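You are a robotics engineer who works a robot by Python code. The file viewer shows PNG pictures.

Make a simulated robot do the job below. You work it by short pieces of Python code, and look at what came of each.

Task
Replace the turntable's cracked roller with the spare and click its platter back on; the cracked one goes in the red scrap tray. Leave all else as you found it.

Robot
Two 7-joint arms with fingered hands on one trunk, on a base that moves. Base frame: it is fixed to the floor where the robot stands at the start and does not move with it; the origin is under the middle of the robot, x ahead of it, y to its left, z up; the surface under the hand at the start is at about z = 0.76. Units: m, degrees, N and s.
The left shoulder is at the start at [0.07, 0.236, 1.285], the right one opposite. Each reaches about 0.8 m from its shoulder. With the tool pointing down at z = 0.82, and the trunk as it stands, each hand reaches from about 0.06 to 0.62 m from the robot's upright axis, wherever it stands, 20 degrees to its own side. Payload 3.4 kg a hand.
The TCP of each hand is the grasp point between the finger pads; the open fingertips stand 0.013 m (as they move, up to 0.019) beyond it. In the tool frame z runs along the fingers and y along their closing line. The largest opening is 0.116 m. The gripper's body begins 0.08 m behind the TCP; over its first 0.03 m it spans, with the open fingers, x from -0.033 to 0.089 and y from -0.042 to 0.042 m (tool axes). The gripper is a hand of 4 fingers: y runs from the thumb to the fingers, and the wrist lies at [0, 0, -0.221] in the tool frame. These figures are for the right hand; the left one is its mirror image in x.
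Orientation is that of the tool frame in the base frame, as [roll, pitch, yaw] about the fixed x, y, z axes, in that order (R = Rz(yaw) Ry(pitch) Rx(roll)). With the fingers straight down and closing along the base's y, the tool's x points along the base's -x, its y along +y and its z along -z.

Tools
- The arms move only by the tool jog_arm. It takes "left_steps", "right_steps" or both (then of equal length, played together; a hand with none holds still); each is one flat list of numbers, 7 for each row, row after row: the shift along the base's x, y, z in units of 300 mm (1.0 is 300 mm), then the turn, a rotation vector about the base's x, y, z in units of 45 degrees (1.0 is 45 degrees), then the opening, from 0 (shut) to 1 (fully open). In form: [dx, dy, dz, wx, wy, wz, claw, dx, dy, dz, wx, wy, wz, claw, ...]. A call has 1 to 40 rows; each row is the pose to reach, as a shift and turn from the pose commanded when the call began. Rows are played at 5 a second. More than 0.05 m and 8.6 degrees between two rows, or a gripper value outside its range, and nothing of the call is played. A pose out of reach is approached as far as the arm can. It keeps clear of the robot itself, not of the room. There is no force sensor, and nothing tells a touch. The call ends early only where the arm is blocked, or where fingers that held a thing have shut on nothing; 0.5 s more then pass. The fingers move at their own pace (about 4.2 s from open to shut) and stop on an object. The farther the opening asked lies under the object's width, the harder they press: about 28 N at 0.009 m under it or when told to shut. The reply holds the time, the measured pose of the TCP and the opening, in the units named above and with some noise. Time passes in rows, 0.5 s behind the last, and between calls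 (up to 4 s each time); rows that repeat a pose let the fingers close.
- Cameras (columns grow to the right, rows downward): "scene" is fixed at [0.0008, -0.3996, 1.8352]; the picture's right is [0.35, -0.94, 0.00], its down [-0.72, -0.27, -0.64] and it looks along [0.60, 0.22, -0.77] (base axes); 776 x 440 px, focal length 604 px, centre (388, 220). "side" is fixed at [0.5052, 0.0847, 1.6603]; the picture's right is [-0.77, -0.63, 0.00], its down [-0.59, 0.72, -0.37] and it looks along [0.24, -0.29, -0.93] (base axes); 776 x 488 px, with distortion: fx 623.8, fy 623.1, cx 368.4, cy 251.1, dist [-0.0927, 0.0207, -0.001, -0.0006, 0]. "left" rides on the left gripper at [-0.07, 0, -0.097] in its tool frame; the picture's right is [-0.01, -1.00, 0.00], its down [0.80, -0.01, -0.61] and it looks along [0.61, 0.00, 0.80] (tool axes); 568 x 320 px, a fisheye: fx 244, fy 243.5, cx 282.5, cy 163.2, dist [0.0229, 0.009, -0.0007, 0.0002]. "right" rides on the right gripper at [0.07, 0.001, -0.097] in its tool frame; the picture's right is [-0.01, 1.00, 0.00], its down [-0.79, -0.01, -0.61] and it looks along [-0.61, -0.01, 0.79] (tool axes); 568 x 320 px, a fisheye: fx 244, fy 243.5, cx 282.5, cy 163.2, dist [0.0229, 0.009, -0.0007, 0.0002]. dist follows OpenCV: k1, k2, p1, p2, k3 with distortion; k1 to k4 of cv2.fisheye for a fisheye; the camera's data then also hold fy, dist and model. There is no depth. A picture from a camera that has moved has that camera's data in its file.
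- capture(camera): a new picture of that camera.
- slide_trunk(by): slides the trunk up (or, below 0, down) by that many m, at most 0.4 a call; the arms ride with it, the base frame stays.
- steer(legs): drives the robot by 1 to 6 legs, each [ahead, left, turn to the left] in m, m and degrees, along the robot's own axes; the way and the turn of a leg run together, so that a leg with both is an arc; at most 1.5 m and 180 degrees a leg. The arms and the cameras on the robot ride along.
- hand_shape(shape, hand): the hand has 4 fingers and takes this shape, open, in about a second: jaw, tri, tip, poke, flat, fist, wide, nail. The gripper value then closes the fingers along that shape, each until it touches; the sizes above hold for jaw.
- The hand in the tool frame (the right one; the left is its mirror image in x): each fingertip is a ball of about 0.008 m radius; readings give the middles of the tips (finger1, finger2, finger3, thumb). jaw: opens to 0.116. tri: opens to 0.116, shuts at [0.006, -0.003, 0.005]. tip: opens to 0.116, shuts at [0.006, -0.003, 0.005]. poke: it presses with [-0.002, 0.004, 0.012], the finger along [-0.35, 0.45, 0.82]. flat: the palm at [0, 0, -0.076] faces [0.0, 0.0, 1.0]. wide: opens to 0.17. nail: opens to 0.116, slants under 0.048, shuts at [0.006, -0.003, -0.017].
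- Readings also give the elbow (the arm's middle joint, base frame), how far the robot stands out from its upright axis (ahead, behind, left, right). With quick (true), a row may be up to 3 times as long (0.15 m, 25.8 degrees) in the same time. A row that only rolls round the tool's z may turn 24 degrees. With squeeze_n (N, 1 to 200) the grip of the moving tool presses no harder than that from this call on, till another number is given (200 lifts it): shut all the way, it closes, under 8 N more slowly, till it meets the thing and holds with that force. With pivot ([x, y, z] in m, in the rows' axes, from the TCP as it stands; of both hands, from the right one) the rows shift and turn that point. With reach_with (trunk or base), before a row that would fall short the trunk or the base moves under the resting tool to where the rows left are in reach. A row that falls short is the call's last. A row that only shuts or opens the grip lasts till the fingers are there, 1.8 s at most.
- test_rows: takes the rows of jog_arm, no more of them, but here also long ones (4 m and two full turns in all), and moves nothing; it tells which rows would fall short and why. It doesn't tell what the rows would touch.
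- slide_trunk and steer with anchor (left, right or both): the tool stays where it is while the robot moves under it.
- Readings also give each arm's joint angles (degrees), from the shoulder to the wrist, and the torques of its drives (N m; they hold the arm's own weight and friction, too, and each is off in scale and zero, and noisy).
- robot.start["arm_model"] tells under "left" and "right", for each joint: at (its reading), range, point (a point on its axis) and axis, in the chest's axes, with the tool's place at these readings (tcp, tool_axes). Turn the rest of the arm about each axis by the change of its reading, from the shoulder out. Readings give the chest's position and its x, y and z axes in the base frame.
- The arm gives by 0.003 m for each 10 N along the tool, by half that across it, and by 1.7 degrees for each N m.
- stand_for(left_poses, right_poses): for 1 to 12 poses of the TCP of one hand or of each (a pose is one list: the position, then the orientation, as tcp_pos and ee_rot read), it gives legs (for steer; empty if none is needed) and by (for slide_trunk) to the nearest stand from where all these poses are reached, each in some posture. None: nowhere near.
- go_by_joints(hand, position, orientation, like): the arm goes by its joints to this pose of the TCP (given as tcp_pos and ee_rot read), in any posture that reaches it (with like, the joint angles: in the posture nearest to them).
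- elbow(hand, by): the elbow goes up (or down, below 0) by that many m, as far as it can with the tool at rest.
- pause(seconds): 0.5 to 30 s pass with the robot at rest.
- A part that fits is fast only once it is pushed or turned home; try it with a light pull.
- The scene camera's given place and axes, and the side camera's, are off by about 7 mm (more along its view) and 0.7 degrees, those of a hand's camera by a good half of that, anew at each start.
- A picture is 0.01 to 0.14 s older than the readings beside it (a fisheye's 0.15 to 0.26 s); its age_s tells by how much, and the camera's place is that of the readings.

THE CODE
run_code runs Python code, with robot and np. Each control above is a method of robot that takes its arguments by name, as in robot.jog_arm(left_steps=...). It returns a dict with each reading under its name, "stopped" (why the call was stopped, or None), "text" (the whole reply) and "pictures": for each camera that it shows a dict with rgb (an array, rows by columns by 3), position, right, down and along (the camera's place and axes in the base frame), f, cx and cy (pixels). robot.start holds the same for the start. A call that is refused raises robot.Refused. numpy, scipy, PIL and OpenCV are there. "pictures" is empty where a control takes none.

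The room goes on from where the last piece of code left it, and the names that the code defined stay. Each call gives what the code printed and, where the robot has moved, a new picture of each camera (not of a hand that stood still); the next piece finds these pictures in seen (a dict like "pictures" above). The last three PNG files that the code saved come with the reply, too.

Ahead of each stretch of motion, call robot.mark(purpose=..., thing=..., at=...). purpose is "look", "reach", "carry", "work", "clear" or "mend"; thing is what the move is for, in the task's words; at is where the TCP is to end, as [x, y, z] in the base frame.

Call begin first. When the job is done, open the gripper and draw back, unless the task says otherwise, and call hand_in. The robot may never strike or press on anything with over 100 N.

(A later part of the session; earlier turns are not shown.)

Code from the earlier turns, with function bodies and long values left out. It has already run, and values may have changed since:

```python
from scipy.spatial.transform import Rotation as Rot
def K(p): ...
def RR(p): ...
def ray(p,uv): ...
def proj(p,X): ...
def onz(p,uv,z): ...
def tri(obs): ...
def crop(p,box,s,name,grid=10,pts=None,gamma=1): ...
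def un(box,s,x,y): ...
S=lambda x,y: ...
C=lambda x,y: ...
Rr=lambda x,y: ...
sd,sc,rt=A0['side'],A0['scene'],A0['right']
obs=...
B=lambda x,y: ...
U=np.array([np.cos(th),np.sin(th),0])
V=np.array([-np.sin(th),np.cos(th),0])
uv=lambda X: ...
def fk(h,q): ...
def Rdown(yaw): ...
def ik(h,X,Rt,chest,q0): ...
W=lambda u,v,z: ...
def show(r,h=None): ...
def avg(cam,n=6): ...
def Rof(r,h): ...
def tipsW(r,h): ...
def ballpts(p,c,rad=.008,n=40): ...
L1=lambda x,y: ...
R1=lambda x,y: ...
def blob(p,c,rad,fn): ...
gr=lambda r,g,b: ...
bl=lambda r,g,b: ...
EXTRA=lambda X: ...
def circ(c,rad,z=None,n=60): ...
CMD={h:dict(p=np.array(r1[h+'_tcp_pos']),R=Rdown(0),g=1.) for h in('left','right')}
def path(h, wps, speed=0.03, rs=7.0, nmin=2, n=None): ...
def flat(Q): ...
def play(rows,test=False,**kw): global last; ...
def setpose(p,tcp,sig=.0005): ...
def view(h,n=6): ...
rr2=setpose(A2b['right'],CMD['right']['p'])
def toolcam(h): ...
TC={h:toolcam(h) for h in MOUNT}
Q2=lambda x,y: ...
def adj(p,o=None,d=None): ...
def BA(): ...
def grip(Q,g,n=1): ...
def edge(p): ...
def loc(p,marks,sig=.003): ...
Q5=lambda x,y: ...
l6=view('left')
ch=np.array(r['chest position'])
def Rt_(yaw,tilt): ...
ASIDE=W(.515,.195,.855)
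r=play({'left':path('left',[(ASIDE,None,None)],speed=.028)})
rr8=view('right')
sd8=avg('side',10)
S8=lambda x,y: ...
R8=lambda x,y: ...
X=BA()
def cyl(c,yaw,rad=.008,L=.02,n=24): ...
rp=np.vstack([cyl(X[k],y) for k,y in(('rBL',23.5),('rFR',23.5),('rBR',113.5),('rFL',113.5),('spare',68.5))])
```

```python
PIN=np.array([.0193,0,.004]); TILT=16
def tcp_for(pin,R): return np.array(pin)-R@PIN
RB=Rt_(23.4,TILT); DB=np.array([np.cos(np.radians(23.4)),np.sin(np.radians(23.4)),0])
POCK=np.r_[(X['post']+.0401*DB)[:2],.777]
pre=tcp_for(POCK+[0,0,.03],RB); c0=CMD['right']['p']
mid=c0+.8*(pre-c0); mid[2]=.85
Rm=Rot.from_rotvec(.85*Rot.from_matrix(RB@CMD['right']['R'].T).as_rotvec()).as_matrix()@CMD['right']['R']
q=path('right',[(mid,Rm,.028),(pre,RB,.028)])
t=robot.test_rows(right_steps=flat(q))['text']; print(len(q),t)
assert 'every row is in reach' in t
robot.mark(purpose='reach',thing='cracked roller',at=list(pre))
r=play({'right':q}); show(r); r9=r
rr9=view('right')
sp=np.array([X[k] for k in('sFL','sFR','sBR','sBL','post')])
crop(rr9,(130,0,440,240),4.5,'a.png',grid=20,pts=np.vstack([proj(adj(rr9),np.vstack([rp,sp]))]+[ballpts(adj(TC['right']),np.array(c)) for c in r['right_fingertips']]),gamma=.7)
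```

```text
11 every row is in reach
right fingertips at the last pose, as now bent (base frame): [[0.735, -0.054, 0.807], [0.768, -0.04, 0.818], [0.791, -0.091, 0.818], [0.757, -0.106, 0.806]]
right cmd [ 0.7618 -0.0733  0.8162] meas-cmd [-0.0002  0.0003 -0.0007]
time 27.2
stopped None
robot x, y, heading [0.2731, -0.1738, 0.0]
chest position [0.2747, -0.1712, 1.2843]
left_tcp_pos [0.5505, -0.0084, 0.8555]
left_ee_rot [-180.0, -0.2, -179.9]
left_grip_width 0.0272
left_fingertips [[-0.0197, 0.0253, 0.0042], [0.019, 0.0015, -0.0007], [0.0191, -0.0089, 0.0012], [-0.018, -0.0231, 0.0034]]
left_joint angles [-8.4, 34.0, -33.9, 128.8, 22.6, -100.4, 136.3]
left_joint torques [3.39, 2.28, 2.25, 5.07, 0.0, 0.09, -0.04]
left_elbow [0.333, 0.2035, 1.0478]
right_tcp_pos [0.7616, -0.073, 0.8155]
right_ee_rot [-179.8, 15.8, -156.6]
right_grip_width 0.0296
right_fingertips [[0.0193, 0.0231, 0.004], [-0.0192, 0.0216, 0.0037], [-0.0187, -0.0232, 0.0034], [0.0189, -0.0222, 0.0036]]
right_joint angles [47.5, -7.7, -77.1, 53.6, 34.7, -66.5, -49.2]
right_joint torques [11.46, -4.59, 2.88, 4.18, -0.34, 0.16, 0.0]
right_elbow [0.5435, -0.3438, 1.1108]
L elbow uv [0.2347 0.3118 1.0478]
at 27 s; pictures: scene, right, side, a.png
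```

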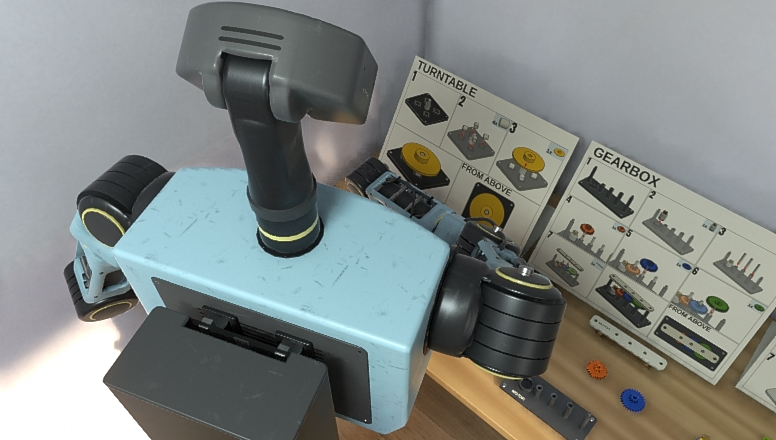

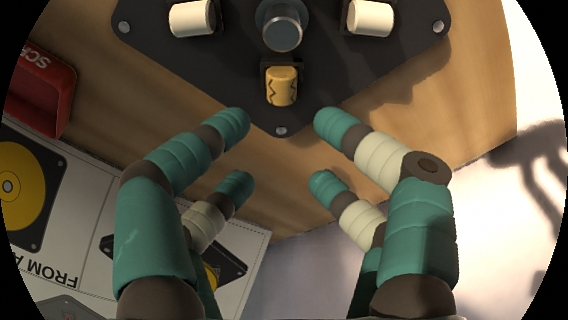

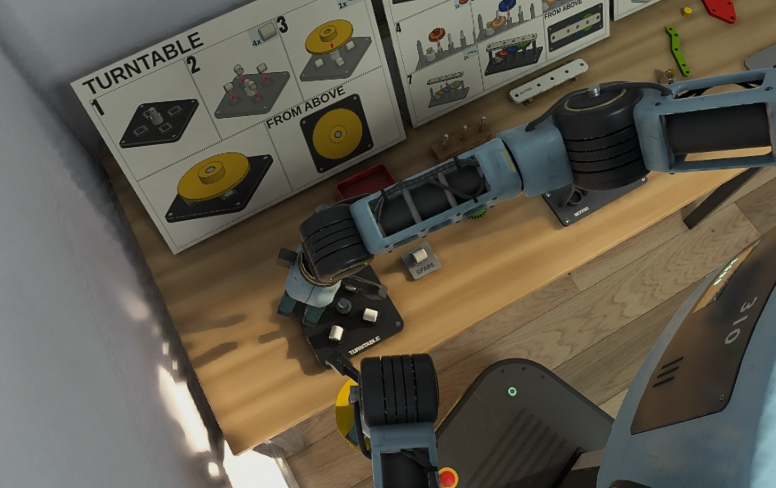

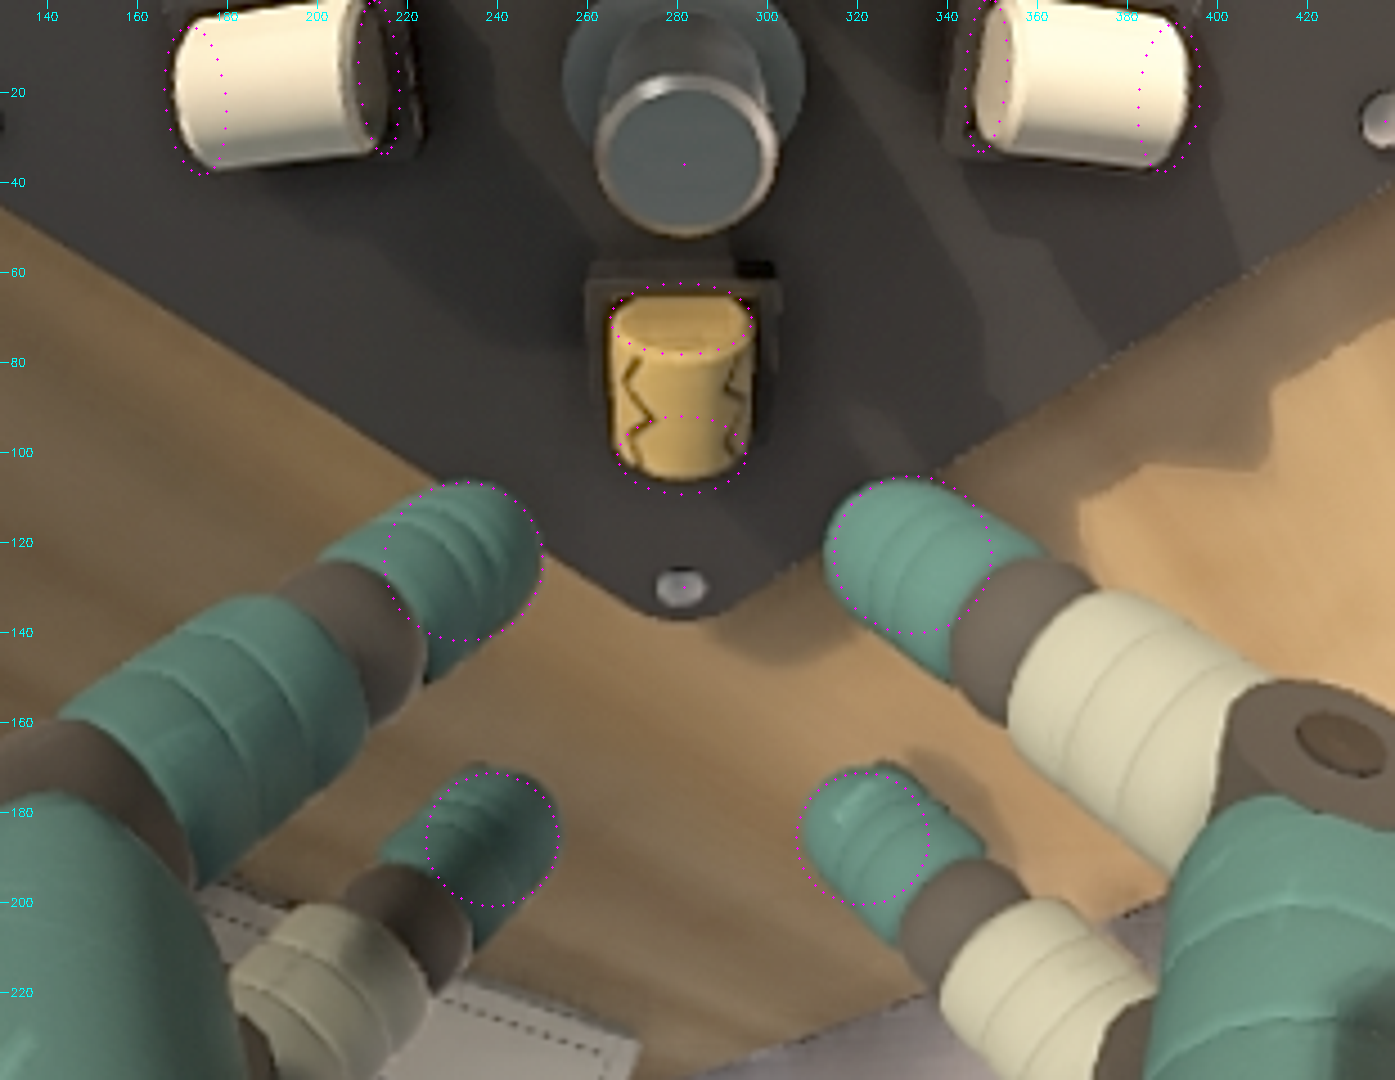

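```python
Q9=lambda x,y:un((130,0),4.5,x,y)
t=loc(rr9,[('post',Q9(686,163)),('sBL',Q9(681,587)),('sFL',Q9(1387,120))])
g=tcp_for(POCK+[0,0,.004],RB)
robot.mark(purpose='reach',thing='cracked roller',at=list(g))
r=play({'right':grip(path('right',[(g,None,.026)],speed=.008),0)},squeeze_n=10); show(r,'right'); r10=r
rr10=view('right')
def rolpts(): return np.vstack([cyl(np.r_[X[k][:2],z],y,L=.018) for k,y,z in(('rFR',23.5,.777),('rBR',113.5,.777),('rFL',113.5,.777),('spare',68.5,.7708))]+[cyl(POCK,23.4,L=.018)])
rp=rolpts()
def rv(p,r,box=(180,20,390,210),s=6,name='a.png',extra=None):
    crop(p,box,s,name,grid=20,pts=np.vstack([proj(adj(p),np.vstack([rp,sp]))]+[ballpts(adj(TC['right']),np.array(c)) for c in r['right_fingertips']]),gamma=.7)
rv(rr10,r); print(r['left_fingertips'])
```

```text
true tcp [ 0.7621 -0.0732  0.816 ] true-cmd [ 0.0002  0.0001 -0.0002] res [-0.8 -0.4  1.5  0.2 -0.1  0.5]
right cmd [ 0.7618 -0.0733  0.7902] meas-cmd [-0.0001 -0.0003 -0.0001]
time 30.1
stopped None
robot x, y, heading [0.2731, -0.1738, 0.0]
chest position [0.2744, -0.1711, 1.2843]
right_tcp_pos [0.7617, -0.0736, 0.7901]
right_ee_rot [-179.8, 15.8, -156.6]
right_grip_width 0.0094
right_fingertips [[0.0195, 0.0136, 0.0039], [-0.0194, 0.0055, 0.0041], [-0.0189, -0.006, 0.0036], [0.0187, -0.0137, 0.004]]
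right_joint angles [46.2, -10.8, -77.5, 45.7, 34.3, -61.5, -51.2]
right_joint torques [10.87, -4.88, 1.99, 3.28, -0.28, 0.08, -0.09]
right_elbow [0.5342, -0.3282, 1.1064]
L elbow uv [0.2347 0.3118 1.0478]
[[-0.0197, 0.0253, 0.0042], [0.019, 0.0015, -0.0007], [0.0191, -0.0089, 0.0012], [-0.018, -0.0231, 0.0034]]
at 30 s; pictures: scene, right, side, a.png
```

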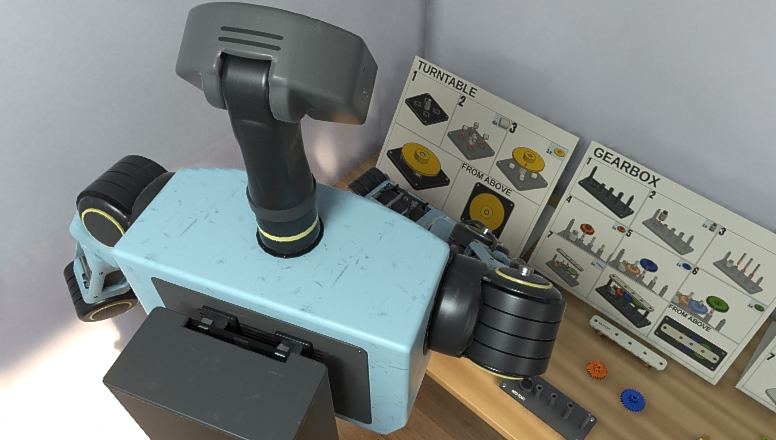

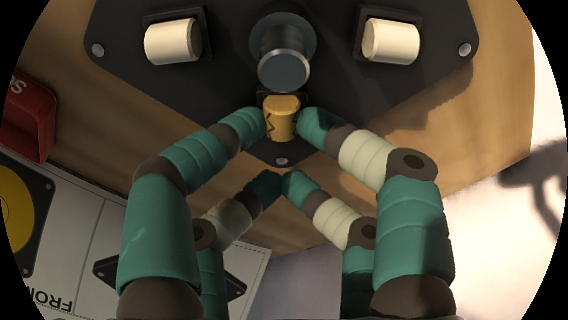

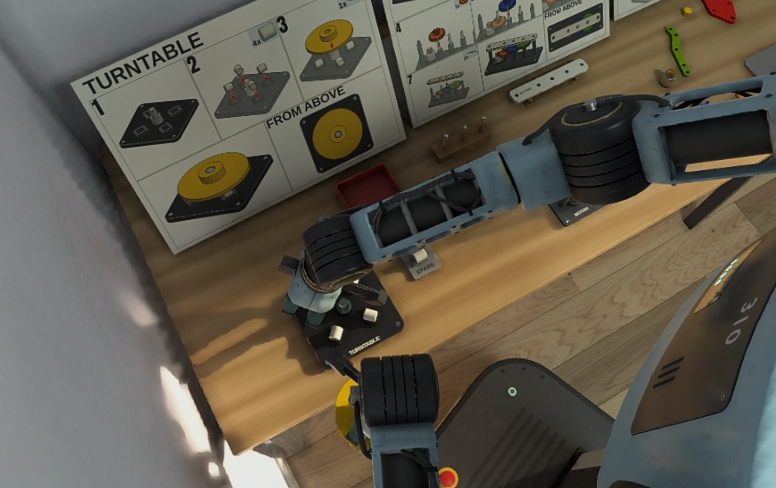

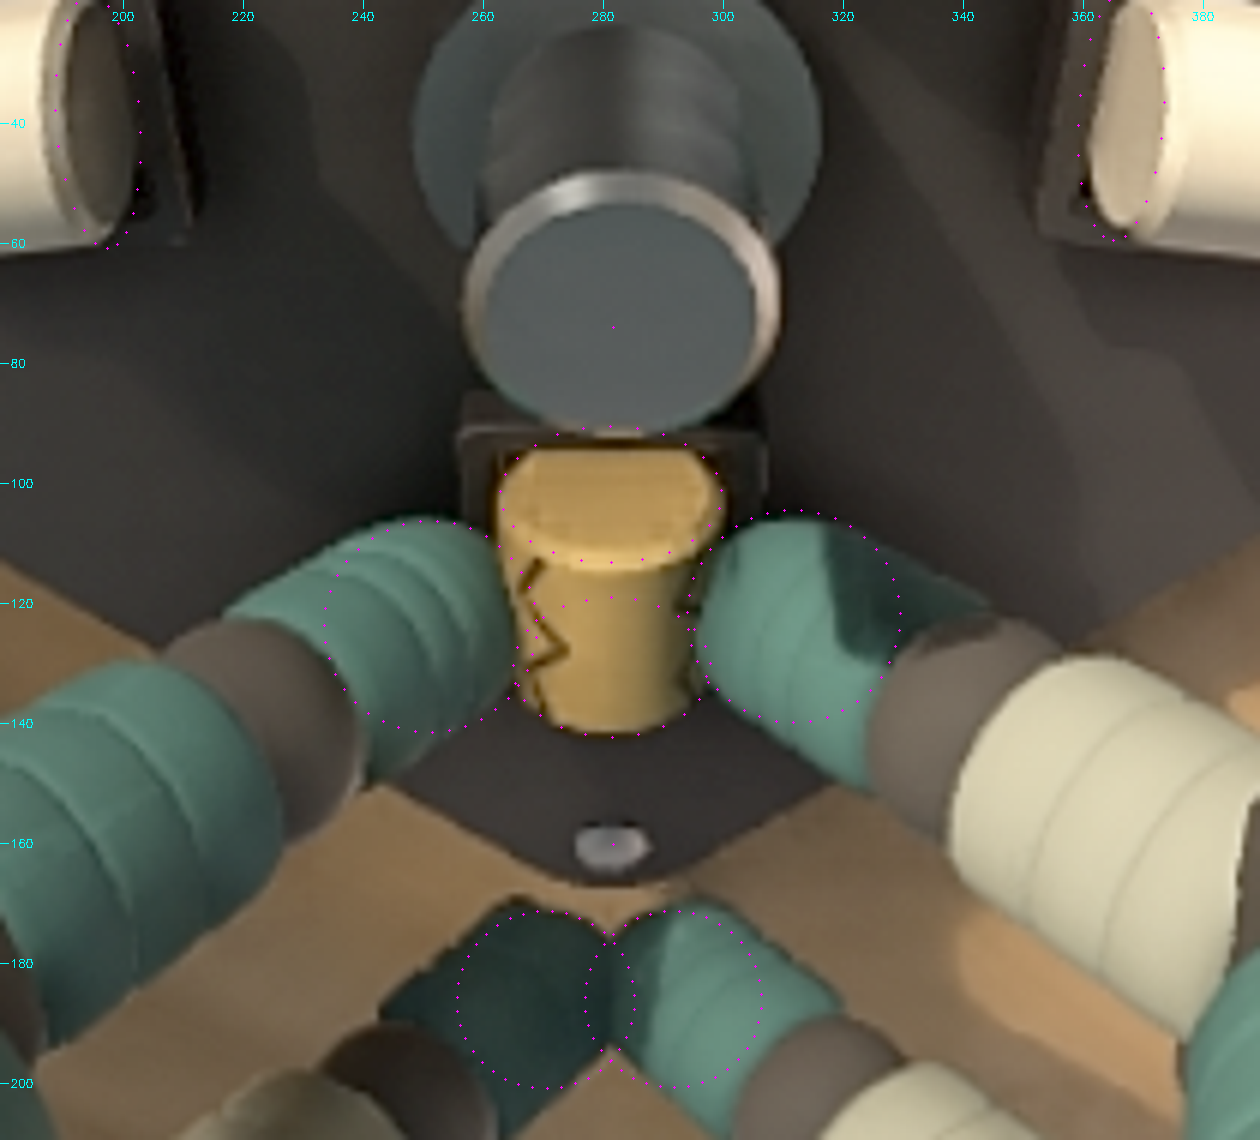

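```python
up=tcp_for(POCK+[0,0,.044],RB)
robot.mark(purpose='carry',thing='cracked roller',at=list(up))
q=np.array([[0,0,z,0,0,0,0] for z in(.003,.009,.017,.028,.040)])
r=play({'right':q}); show(r,'right'); r11=r
rr11=view('right'); rv(rr11,r,box=(200,20,370,160),s=8)
crop(sd,(325,155,415,230),10,'b.png',gamma=.7); crop(rt,(255,210,335,270),12,'c.png',gamma=.7)
```

```text
right cmd [ 0.7618 -0.0733  0.8302] meas-cmd [-0.0007 -0.0001 -0.0001]
time 31.7
stopped None
robot x, y, heading [0.2731, -0.1738, 0.0]
chest position [0.2747, -0.1713, 1.2846]
right_tcp_pos [0.7611, -0.0734, 0.8301]
right_ee_rot [-179.8, 15.9, -156.6]
right_grip_width 0.0096
right_fingertips [[0.0195, 0.0136, 0.0039], [-0.0194, 0.0055, 0.0041], [-0.0189, -0.006, 0.0036], [0.0187, -0.0137, 0.004]]
right_joint angles [48.9, -6.3, -77.9, 57.1, 36.1, -68.6, -47.9]
right_joint torques [12.16, -4.62, 3.14, 3.75, -0.26, 0.13, -0.16]
right_elbow [0.548, -0.3506, 1.1129]
L elbow uv [0.2347 0.3118 1.0478]
at 32 s; pictures: scene, right, side, a.png, b.png, c.png
```

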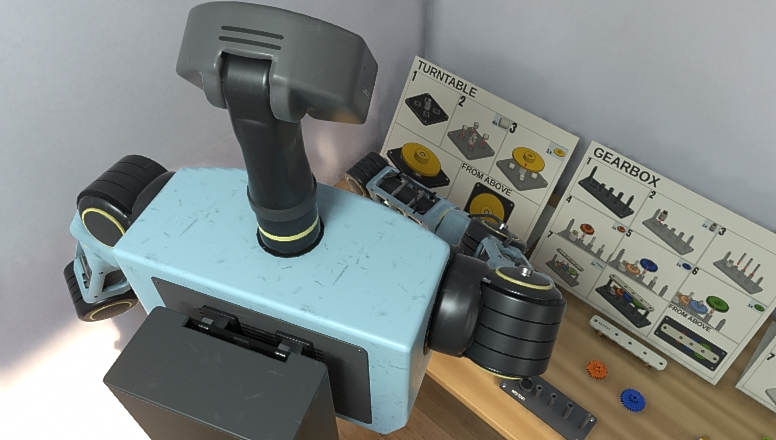

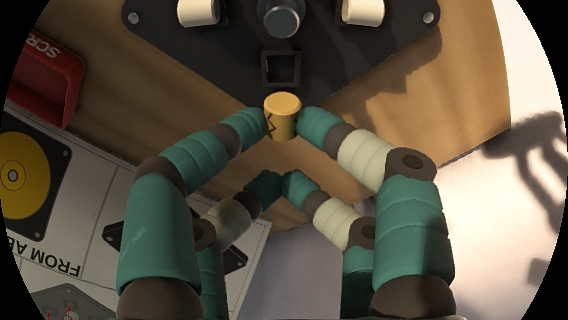

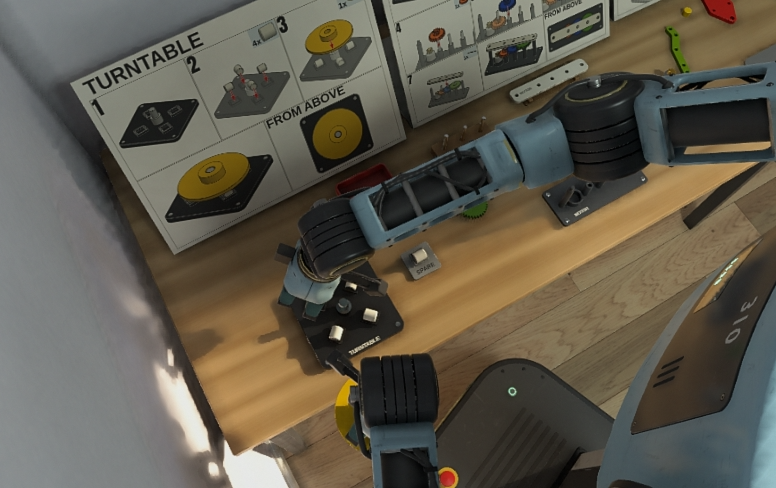

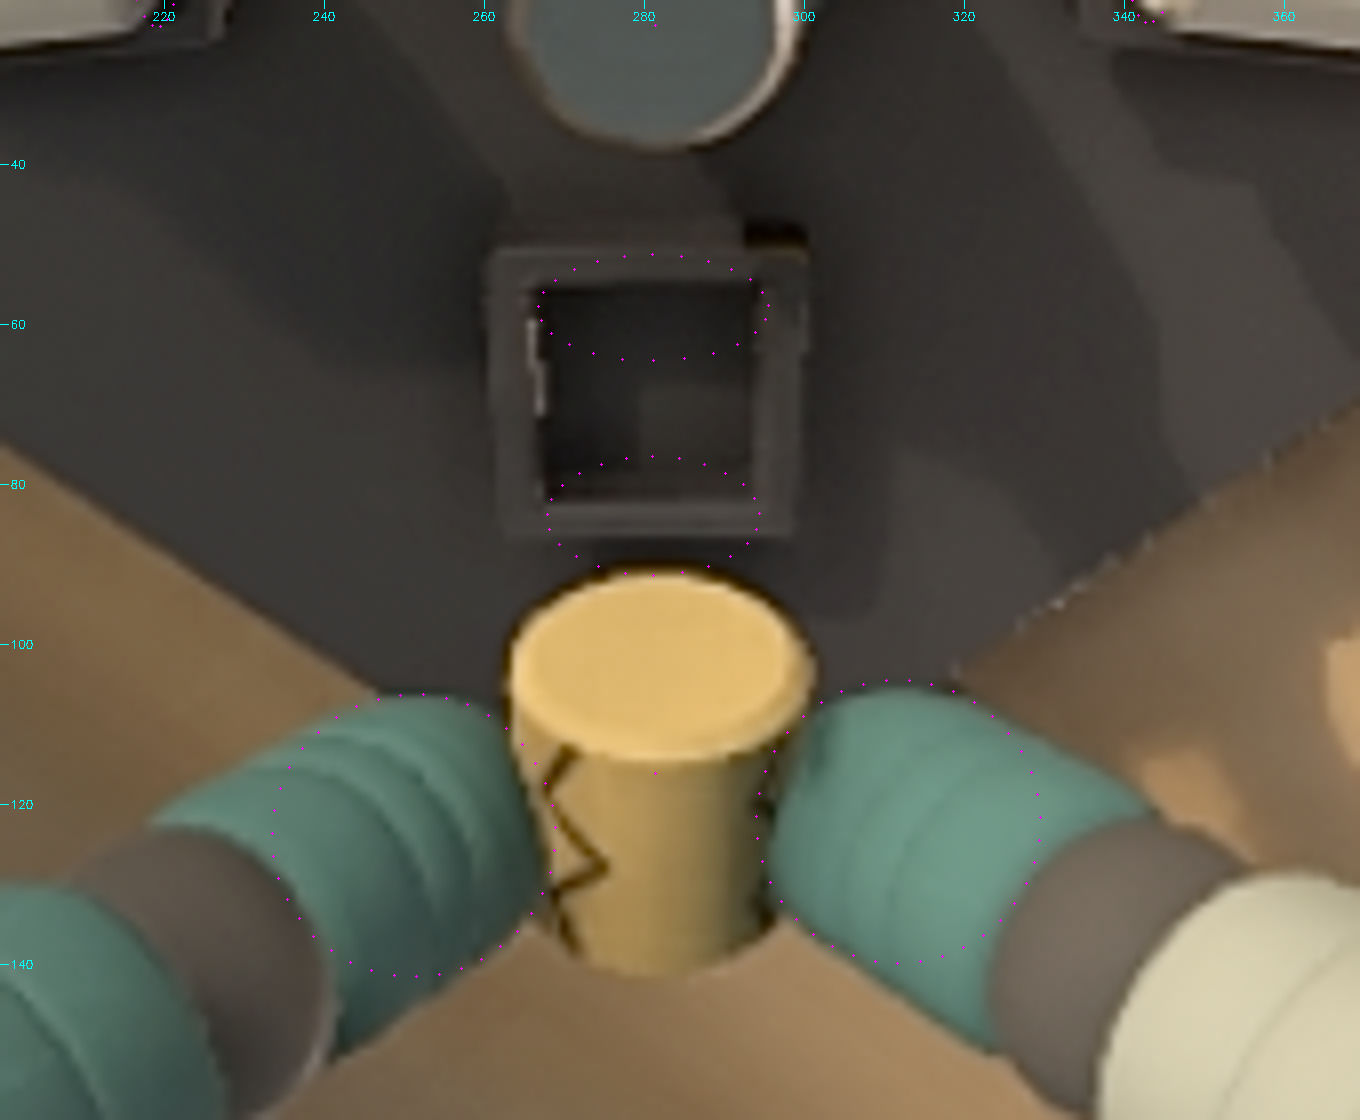

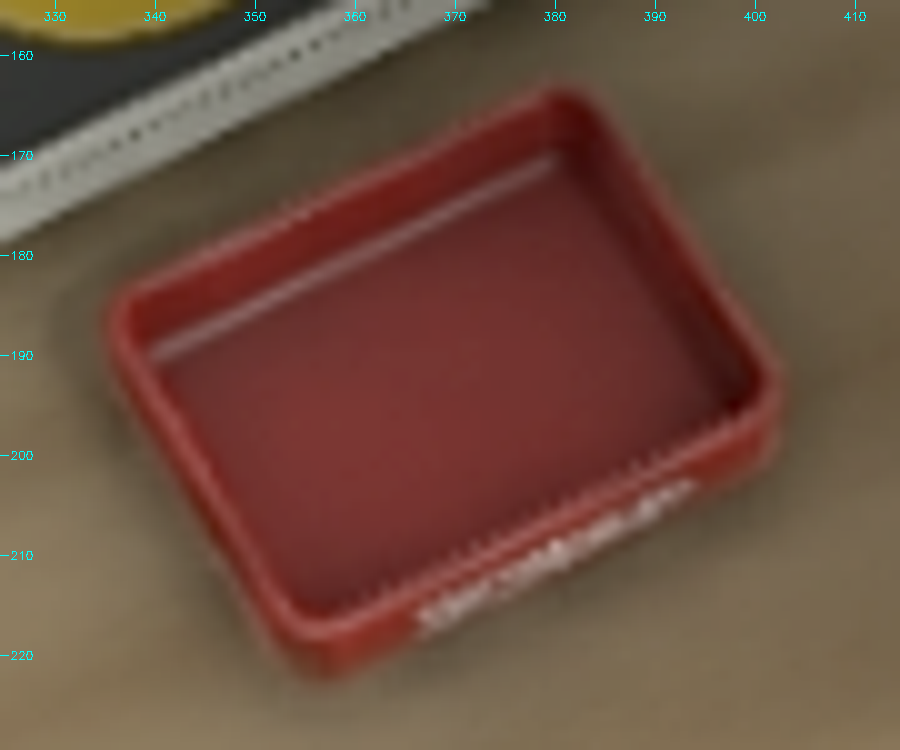

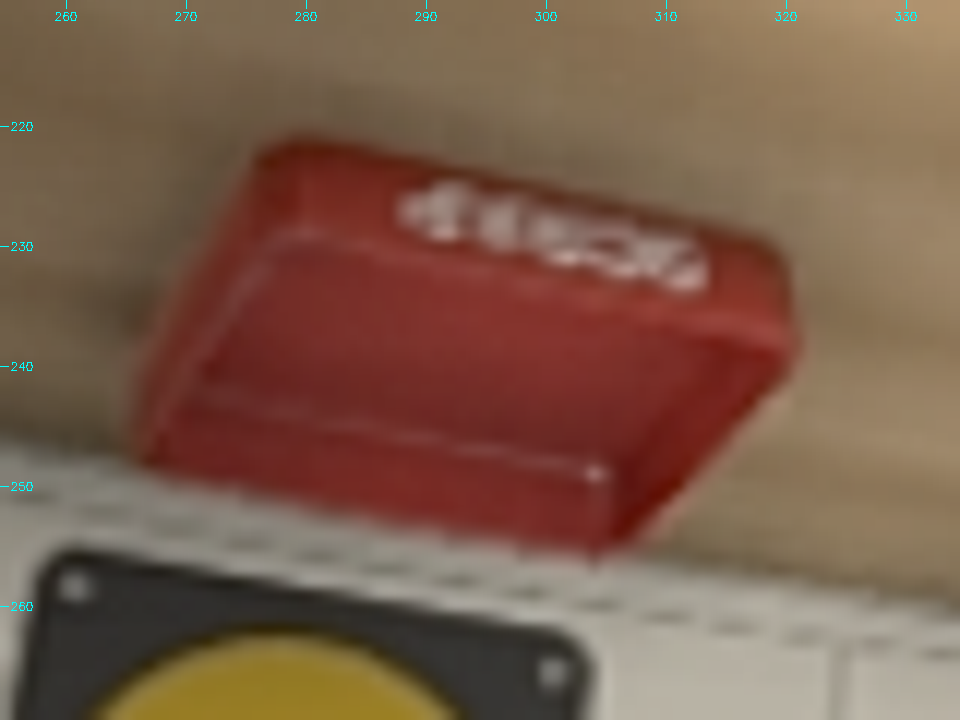

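```python
Tb=lambda x,y:un((325,155),10,x,y); Tc=lambda x,y:un((255,210),12,x,y)
cs=[tri([(adj(sd),Tb(*a)),(adj(rt),Tc(*b))]) for a,b in[((115,315),(612,555)),((570,92),(150,458)),((772,395),(280,235)),((310,630),(795,338))]]
for c_,e in cs: print(uv(c_),e)
TR=np.mean([c_ for c_,e in cs],0); print(TR,uv(TR))
print('floor',tri([(adj(sd),Tb(152,360)),(adj(rt),Tc(596,472))]))
print('board',[uv(onz(adj(sd),q_,.76)) for q_ in[(175,254),(406,139)]],uv(tri([(adj(sd),(71,82)),(adj(sc),(416,56))])[0]))
tc=adj(TC['right'])
def onx(uv_,x=.019):
    o,d=ray(tc,uv_); return o+d*(x-o[0])/d[0]
FJ=np.array([onx(q_) for q_ in[(250,123),(226,137),(160,175),(165,310)]]); print(FJ)
# pocket
Qa=lambda x,y:un((200,20),8,x,y)
a=adj(rr11); inn=[onz(a,Qa(*q_),.7732) for q_ in[(533,283),(763,283),(752,502),(545,502)]]; out=[onz(a,Qa(*q_),.7732) for q_ in[(487,248),(808,246),(793,535),(503,535)]]
Bm=np.array([DB,[-DB[1],DB[0],0]]).T
print((np.array(inn)-POCK)@Bm,(np.array(out)-POCK)@Bm)
```

```text
[0.8766 0.088  0.7814] [np.float64(0.0006429888764122488), np.float64(0.0006429888764121546)]
[0.8763 0.0056 0.7809] [np.float64(0.00020385818308140218), np.float64(0.00020385818308146835)]
[0.8137 0.0043 0.7803] [np.float64(0.0001936646312121174), np.float64(0.00019366463121210645)]
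[0.8128 0.0877 0.78  ] [np.float64(0.00038067140966418936), np.float64(0.00038067140966415586)]
[ 0.8026 -0.2679  0.7806] [0.8448 0.0464 0.7806]
floor (array([ 0.8426, -0.2432,  0.7677]), [np.float64(0.0003354664621086252), np.float64(0.0003354664621084894)])
board [array([0.9041, 0.3601, 0.76  ]), array([ 0.9083, -0.0601,  0.76  ])] [1.0539 0.3622 1.0214]
[[ 0.019  -0.0143  0.0044]
 [ 0.019  -0.0232 -0.0077]
 [ 0.019  -0.0432 -0.0324]
 [ 0.019  -0.0259 -0.0783]]
[[-0.0089 -0.0085]
 [-0.0088  0.0078]
 [ 0.0105  0.0077]
 [ 0.0104 -0.0084]] [[-0.0118 -0.0117]
 [-0.0119  0.0109]
 [ 0.0136  0.011 ]
 [ 0.0135 -0.0118]]
at 32 s; pictures: none, as the robot has not moved
```

```python
def fingers(yt):
    o=[]
    for x in(.019,-.019):
        for s in(1,-1):
            J=np.array([[x,s*yt,.004],[x,s*(yt+.0085),-.008],[x,s*(.0432+(yt-.0143)*.55),-.033],[x,s*.026,-.078]])
            for i,rad in enumerate((.0088,.0098,.012)):
                o+=[np.r_[J[i]*(1-t)+J[i+1]*t,rad] for t in np.linspace(0,1,6)]
    return np.array(o)
F=fingers(.0195)
def clear(pin,R):
    Pw=tcp_for(pin,R)+F[:,:3]@R.T; u=Pw@U-.8448; v=Pw@V-.0464
    dx=np.abs(u)-.0325; dy=np.abs(v)-.0425
    dh=np.abs(np.hypot(dx.clip(0),dy.clip(0))+np.minimum(np.maximum(dx,dy),0)); dh=(dh-.0015).clip(0)
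    d=np.hypot(dh,(Pw[:,2]-.7815).clip(0))-F[:,3]
    b=((.906+.567*(Pw[:,2]-.76))-Pw@U)*.87-F[:,3]
    return d.min(),b.min()
for yaw in(-21.6,0,23.4,45,68.4):
    R=Rt_(yaw,TILT)
    for z in np.arange(.775,.79,.001):
        best=max((clear(W(.8448+du,.0464+dv,z),R),du,dv) for du in np.arange(-.02,.021,.002) for dv in np.arange(-.024,.025,.002))
        if best[0][0]>.002: print(yaw,round(z,4),np.round(best[0],4),round(best[1],3),round(best[2],3)); break
```

```text
-21.6 0.775 [0.0039 0.0146] 0.012 0.0
0 0.781 [0.0026 0.0257] -0.002 -0.004
23.4 0.778 [0.0026 0.0204] 0.004 -0.008
45 0.783 [0.0026 0.0294] -0.0 0.016
68.4 0.784 [0.002  0.0306] -0.0 0.024
at 32 s; pictures: none, as the robot has not moved
```

```python
F=np.vstack([fingers(.0195),fingers(.0135),fingers(.006)])
for yaw in(-21.6,-10,0,23.4,45):
    R=Rt_(yaw,TILT)
    for z in np.arange(.775,.79,.001):
        best=max((clear(W(.8448+du,.0464+dv,z),R),du,dv) for du in np.arange(-.018,.019,.002) for dv in np.arange(-.024,.025,.002))
        if best[0][0]>.002: print(yaw,round(z,4),np.round(best[0],4),round(best[1],3),round(best[2],3)); break
```

```text
-21.6 0.775 [0.0039 0.0146] 0.012 0.0
-10 0.775 [0.0037 0.0101] 0.014 0.0
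0 0.781 [0.0025 0.0135] 0.012 0.006
23.4 0.782 [0.0023 0.0259] -0.0 -0.008
45 0.783 [0.0026 0.0294] -0.0 0.016
at 32 s; pictures: none, as the robot has not moved
```

```python
RT=Rt_(-21.6,TILT); pinT=W(.8448-.0175,.0464,.7765); print(clear(pinT,RT))
gT=tcp_for(pinT,RT)
q=np.vstack([path('right',[(gT+[0,0,.035],RT,None)],speed=.032)])
e=q[-1].copy()
q=np.vstack([q]+[e+[0,0,-d,0,0,0,0] for d in(.012,.024,.032,.035)])
t=robot.test_rows(right_steps=flat(q))['text']; print(len(q),t)
assert 'every row is in reach' in t
robot.mark(purpose='carry',thing='cracked roller',at=list(gT))
r=play({'right':q}); show(r,'right'); r12=r
rr12=view('right'); rv(rr12,r,box=(130,20,440,240),s=4.4)
```

```text
(np.float64(0.002595216854591168), np.float64(0.040985702522551286))
13 every row is in reach
right fingertips at the last pose, as now bent (base frame): [[0.792, -0.248, 0.777], [0.823, -0.269, 0.787], [0.818, -0.281, 0.787], [0.781, -0.275, 0.777]]
right cmd [ 0.8025 -0.2678  0.7857] meas-cmd [-0.0004 -0.0001  0.0005]
time 34.7
stopped None
robot x, y, heading [0.2731, -0.1738, 0.0]
chest position [0.2753, -0.1729, 1.2859]
right_tcp_pos [0.8021, -0.2679, 0.7862]
right_ee_rot [180.0, 15.6, 158.6]
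right_grip_width 0.0097
right_fingertips [[0.0189, 0.0129, 0.0051], [-0.0194, 0.0055, 0.0041], [-0.0189, -0.006, 0.0036], [0.0187, -0.0137, 0.004]]
right_joint angles [41.6, 13.1, -67.2, 64.2, 28.6, -71.5, -17.6]
right_joint torques [11.51, -1.31, 3.17, 3.94, -0.39, 0.11, -0.08]
right_elbow [0.5296, -0.444, 1.0901]
L elbow uv [0.2347 0.3118 1.0478]
at 35 s; pictures: scene, right, side, a.png
```

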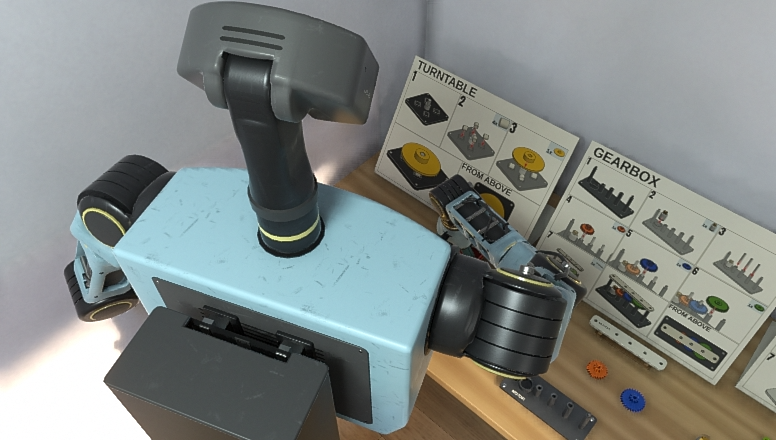

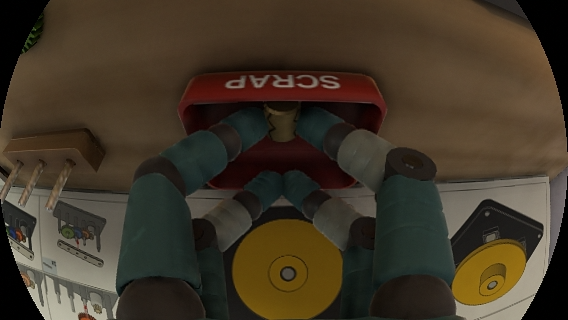

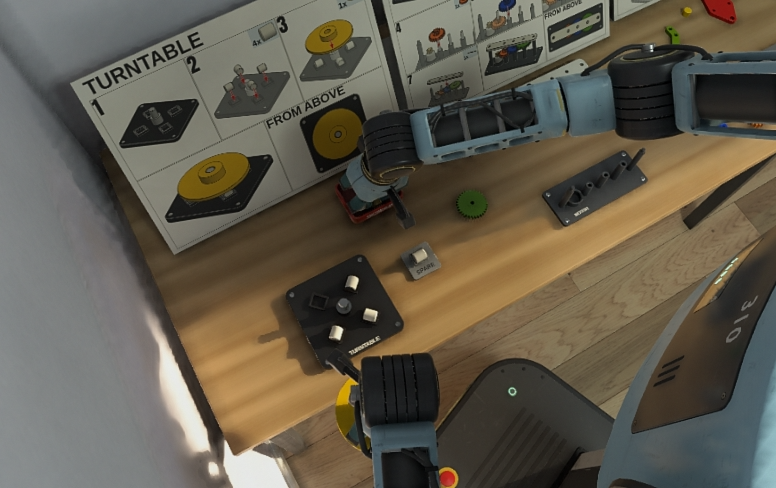

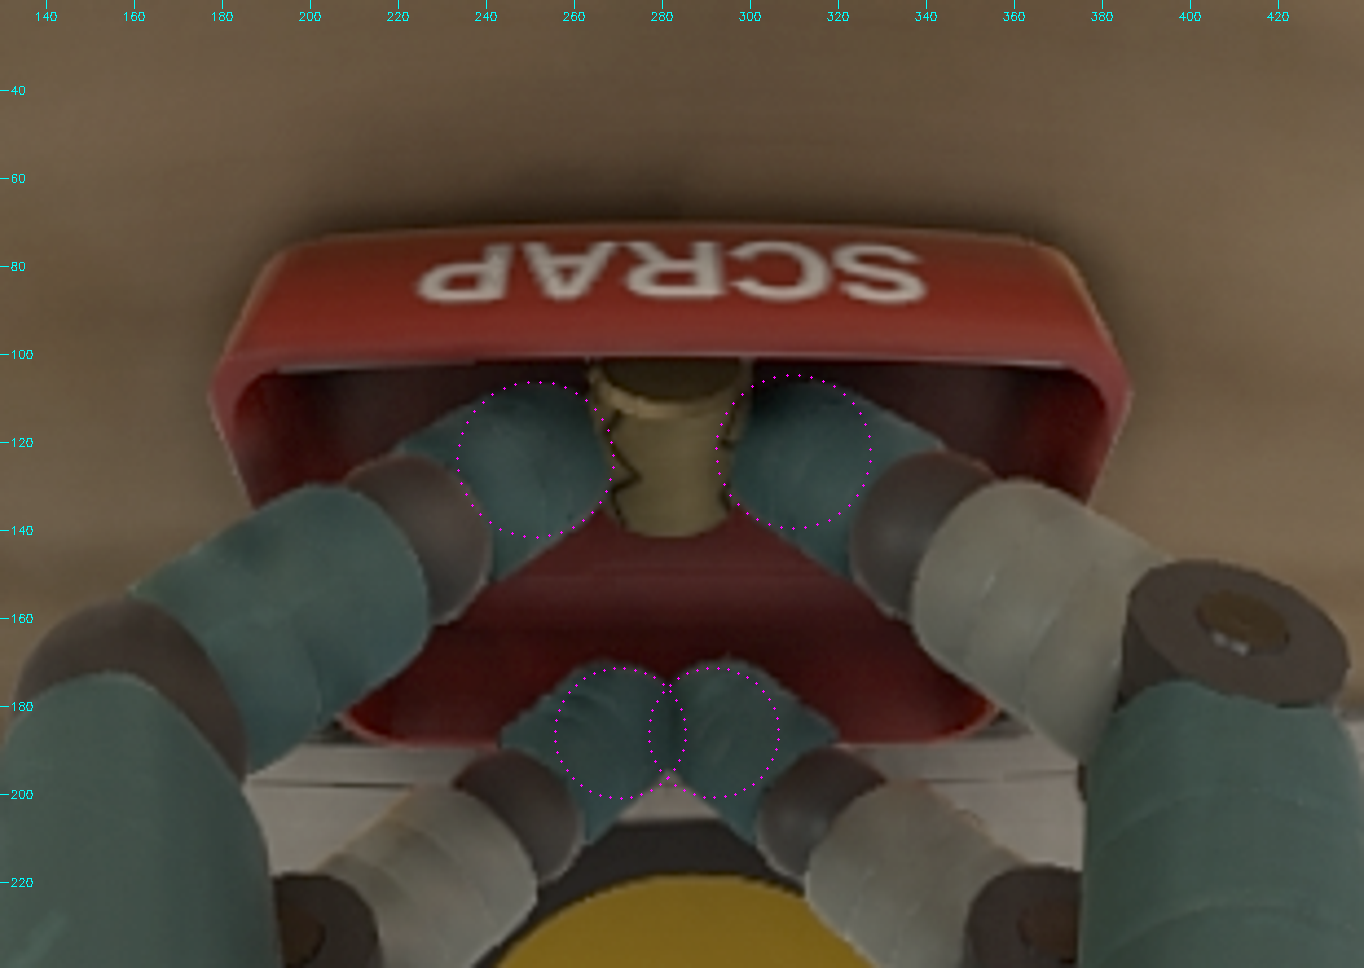

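```python
RS=Rt_(68.4,TILT); SP=np.array([.6749,-.2334,.7708])
robot.mark(purpose='clear',thing='cracked roller',at=list(gT+[0,0,.035]))
o=.023/.116
r=play({'right':np.array([[0,0,z,0,0,0,o] for z in(0,.006,.018,.035)])}); show(r,'right')
pre=tcp_for(SP+[0,0,.028],RS); c0=CMD['right']['p']; mid=c0+.75*(pre-c0); mid[2]=c0[2]
Rm=Rot.from_rotvec(.75*Rot.from_matrix(RS@CMD['right']['R'].T).as_rotvec()).as_matrix()@CMD['right']['R']
q=path('right',[(mid,Rm,.028),(pre,RS,.028)],rs=8.)
assert r['right_grip_width']>.019 and not r['stopped']
robot.mark(purpose='reach',thing='spare roller',at=list(pre))
r=play({'right':q}); show(r,'right'); r13=r
rr13=view('right'); rv(rr13,r,box=(210,30,360,150),s=9)
```

```text
right cmd [ 0.8025 -0.2678  0.8207] meas-cmd [-0.0002  0.0007 -0.001 ]
time 36.8
stopped None
robot x, y, heading [0.2731, -0.1738, 0.0]
chest position [0.2753, -0.1729, 1.2859]
right_tcp_pos [0.8023, -0.2671, 0.8197]
right_ee_rot [180.0, 15.6, 158.6]
right_grip_width 0.0238
right_fingertips [[0.0187, 0.0193, 0.0057], [-0.0193, 0.0198, 0.0046], [-0.0191, -0.0203, 0.004], [0.0194, -0.0188, 0.0039]]
right_joint angles [43.8, 16.2, -67.4, 71.7, 31.1, -77.0, -16.1]
right_joint torques [12.64, -2.04, 3.92, 3.89, -0.33, -0.01, -0.14]
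right_elbow [0.5379, -0.4593, 1.0997]
L elbow uv [0.2347 0.3118 1.0478]
right cmd [ 0.6813 -0.2172  0.808 ] meas-cmd [-0.     -0.0004 -0.0003]
time 40.3
stopped None
robot x, y, heading [0.2731, -0.1738, 0.0]
chest position [0.275, -0.1731, 1.2859]
right_tcp_pos [0.6813, -0.2176, 0.8077]
right_ee_rot [-179.9, 15.7, -111.4]
right_grip_width 0.0287
right_fingertips [[0.0194, 0.0216, 0.004], [-0.0196, 0.0219, 0.0051], [-0.0187, -0.0219, 0.0036], [0.0183, -0.0216, 0.0036]]
right_joint angles [45.2, 32.0, -83.9, 95.0, 50.9, -60.1, -92.9]
right_joint torques [10.42, 0.28, 4.19, 3.95, -0.13, 0.17, -0.11]
right_elbow [0.5171, -0.5314, 1.1126]
L elbow uv [0.2347 0.3118 1.0478]
at 40 s; pictures: scene, right, side, a.png
```

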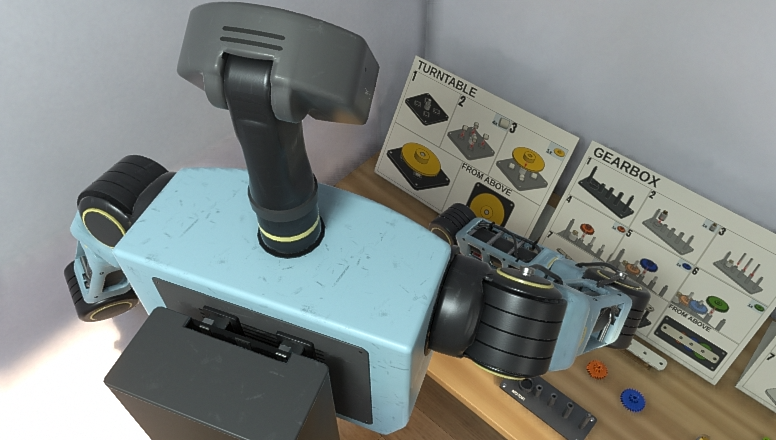

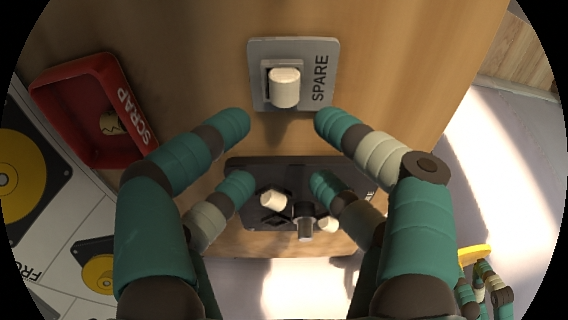

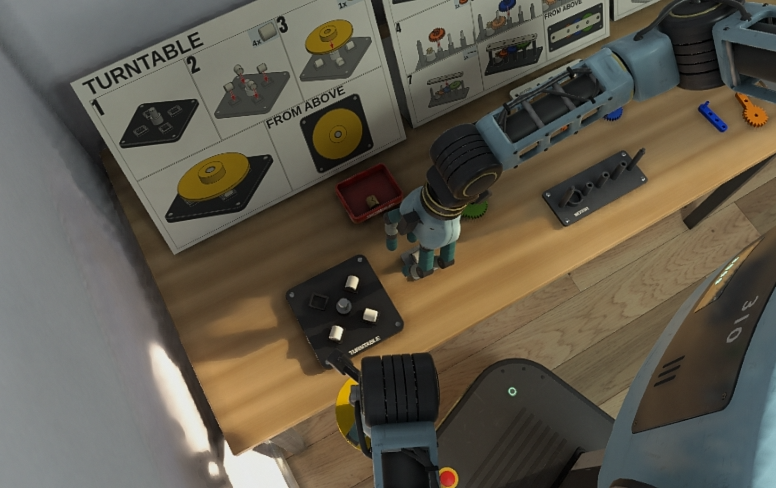

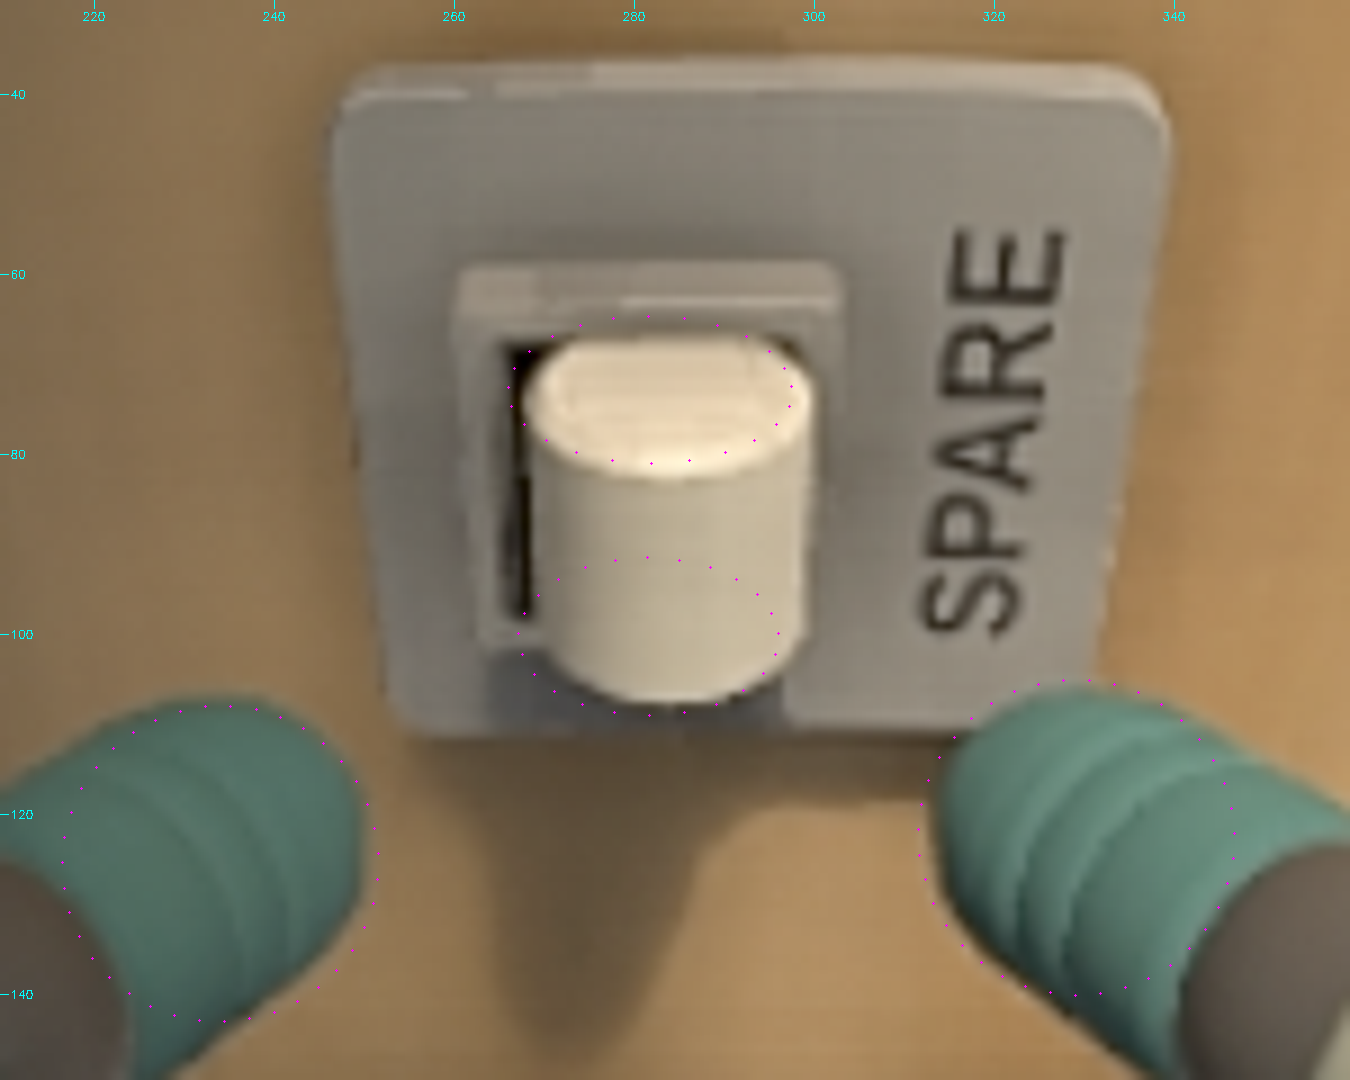

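```python
SP2=SP-.0009*U
g=tcp_for(SP2+[0,0,.004],RS)
robot.mark(purpose='reach',thing='spare roller',at=list(g))
r=play({'right':grip(path('right',[(g,None,.026)],speed=.008),0)},squeeze_n=10); show(r,'right'); r14=r
rr14=view('right'); rv(rr14,r,box=(210,50,360,170),s=9)
```

```text
right cmd [ 0.6805 -0.2168  0.784 ] meas-cmd [-0.0001 -0.0007  0.0012]
time 43.2
stopped None
robot x, y, heading [0.2731, -0.1738, 0.0]
chest position [0.2729, -0.1721, 1.2843]
right_tcp_pos [0.6804, -0.2175, 0.7852]
right_ee_rot [180.0, 15.7, -111.4]
right_grip_width 0.0109
right_fingertips [[0.0191, 0.0123, 0.0036], [-0.0193, 0.0054, 0.0043], [-0.0185, -0.008, 0.0039], [0.019, -0.0162, 0.0033]]
right_joint angles [43.5, 30.3, -84.7, 90.7, 49.9, -57.1, -94.2]
right_joint torques [9.92, 0.0, 4.22, 3.06, -0.35, 0.19, -0.12]
right_elbow [0.5187, -0.521, 1.1052]
L elbow uv [0.2347 0.3118 1.0478]
at 43 s; pictures: scene, right, side, a.png
```

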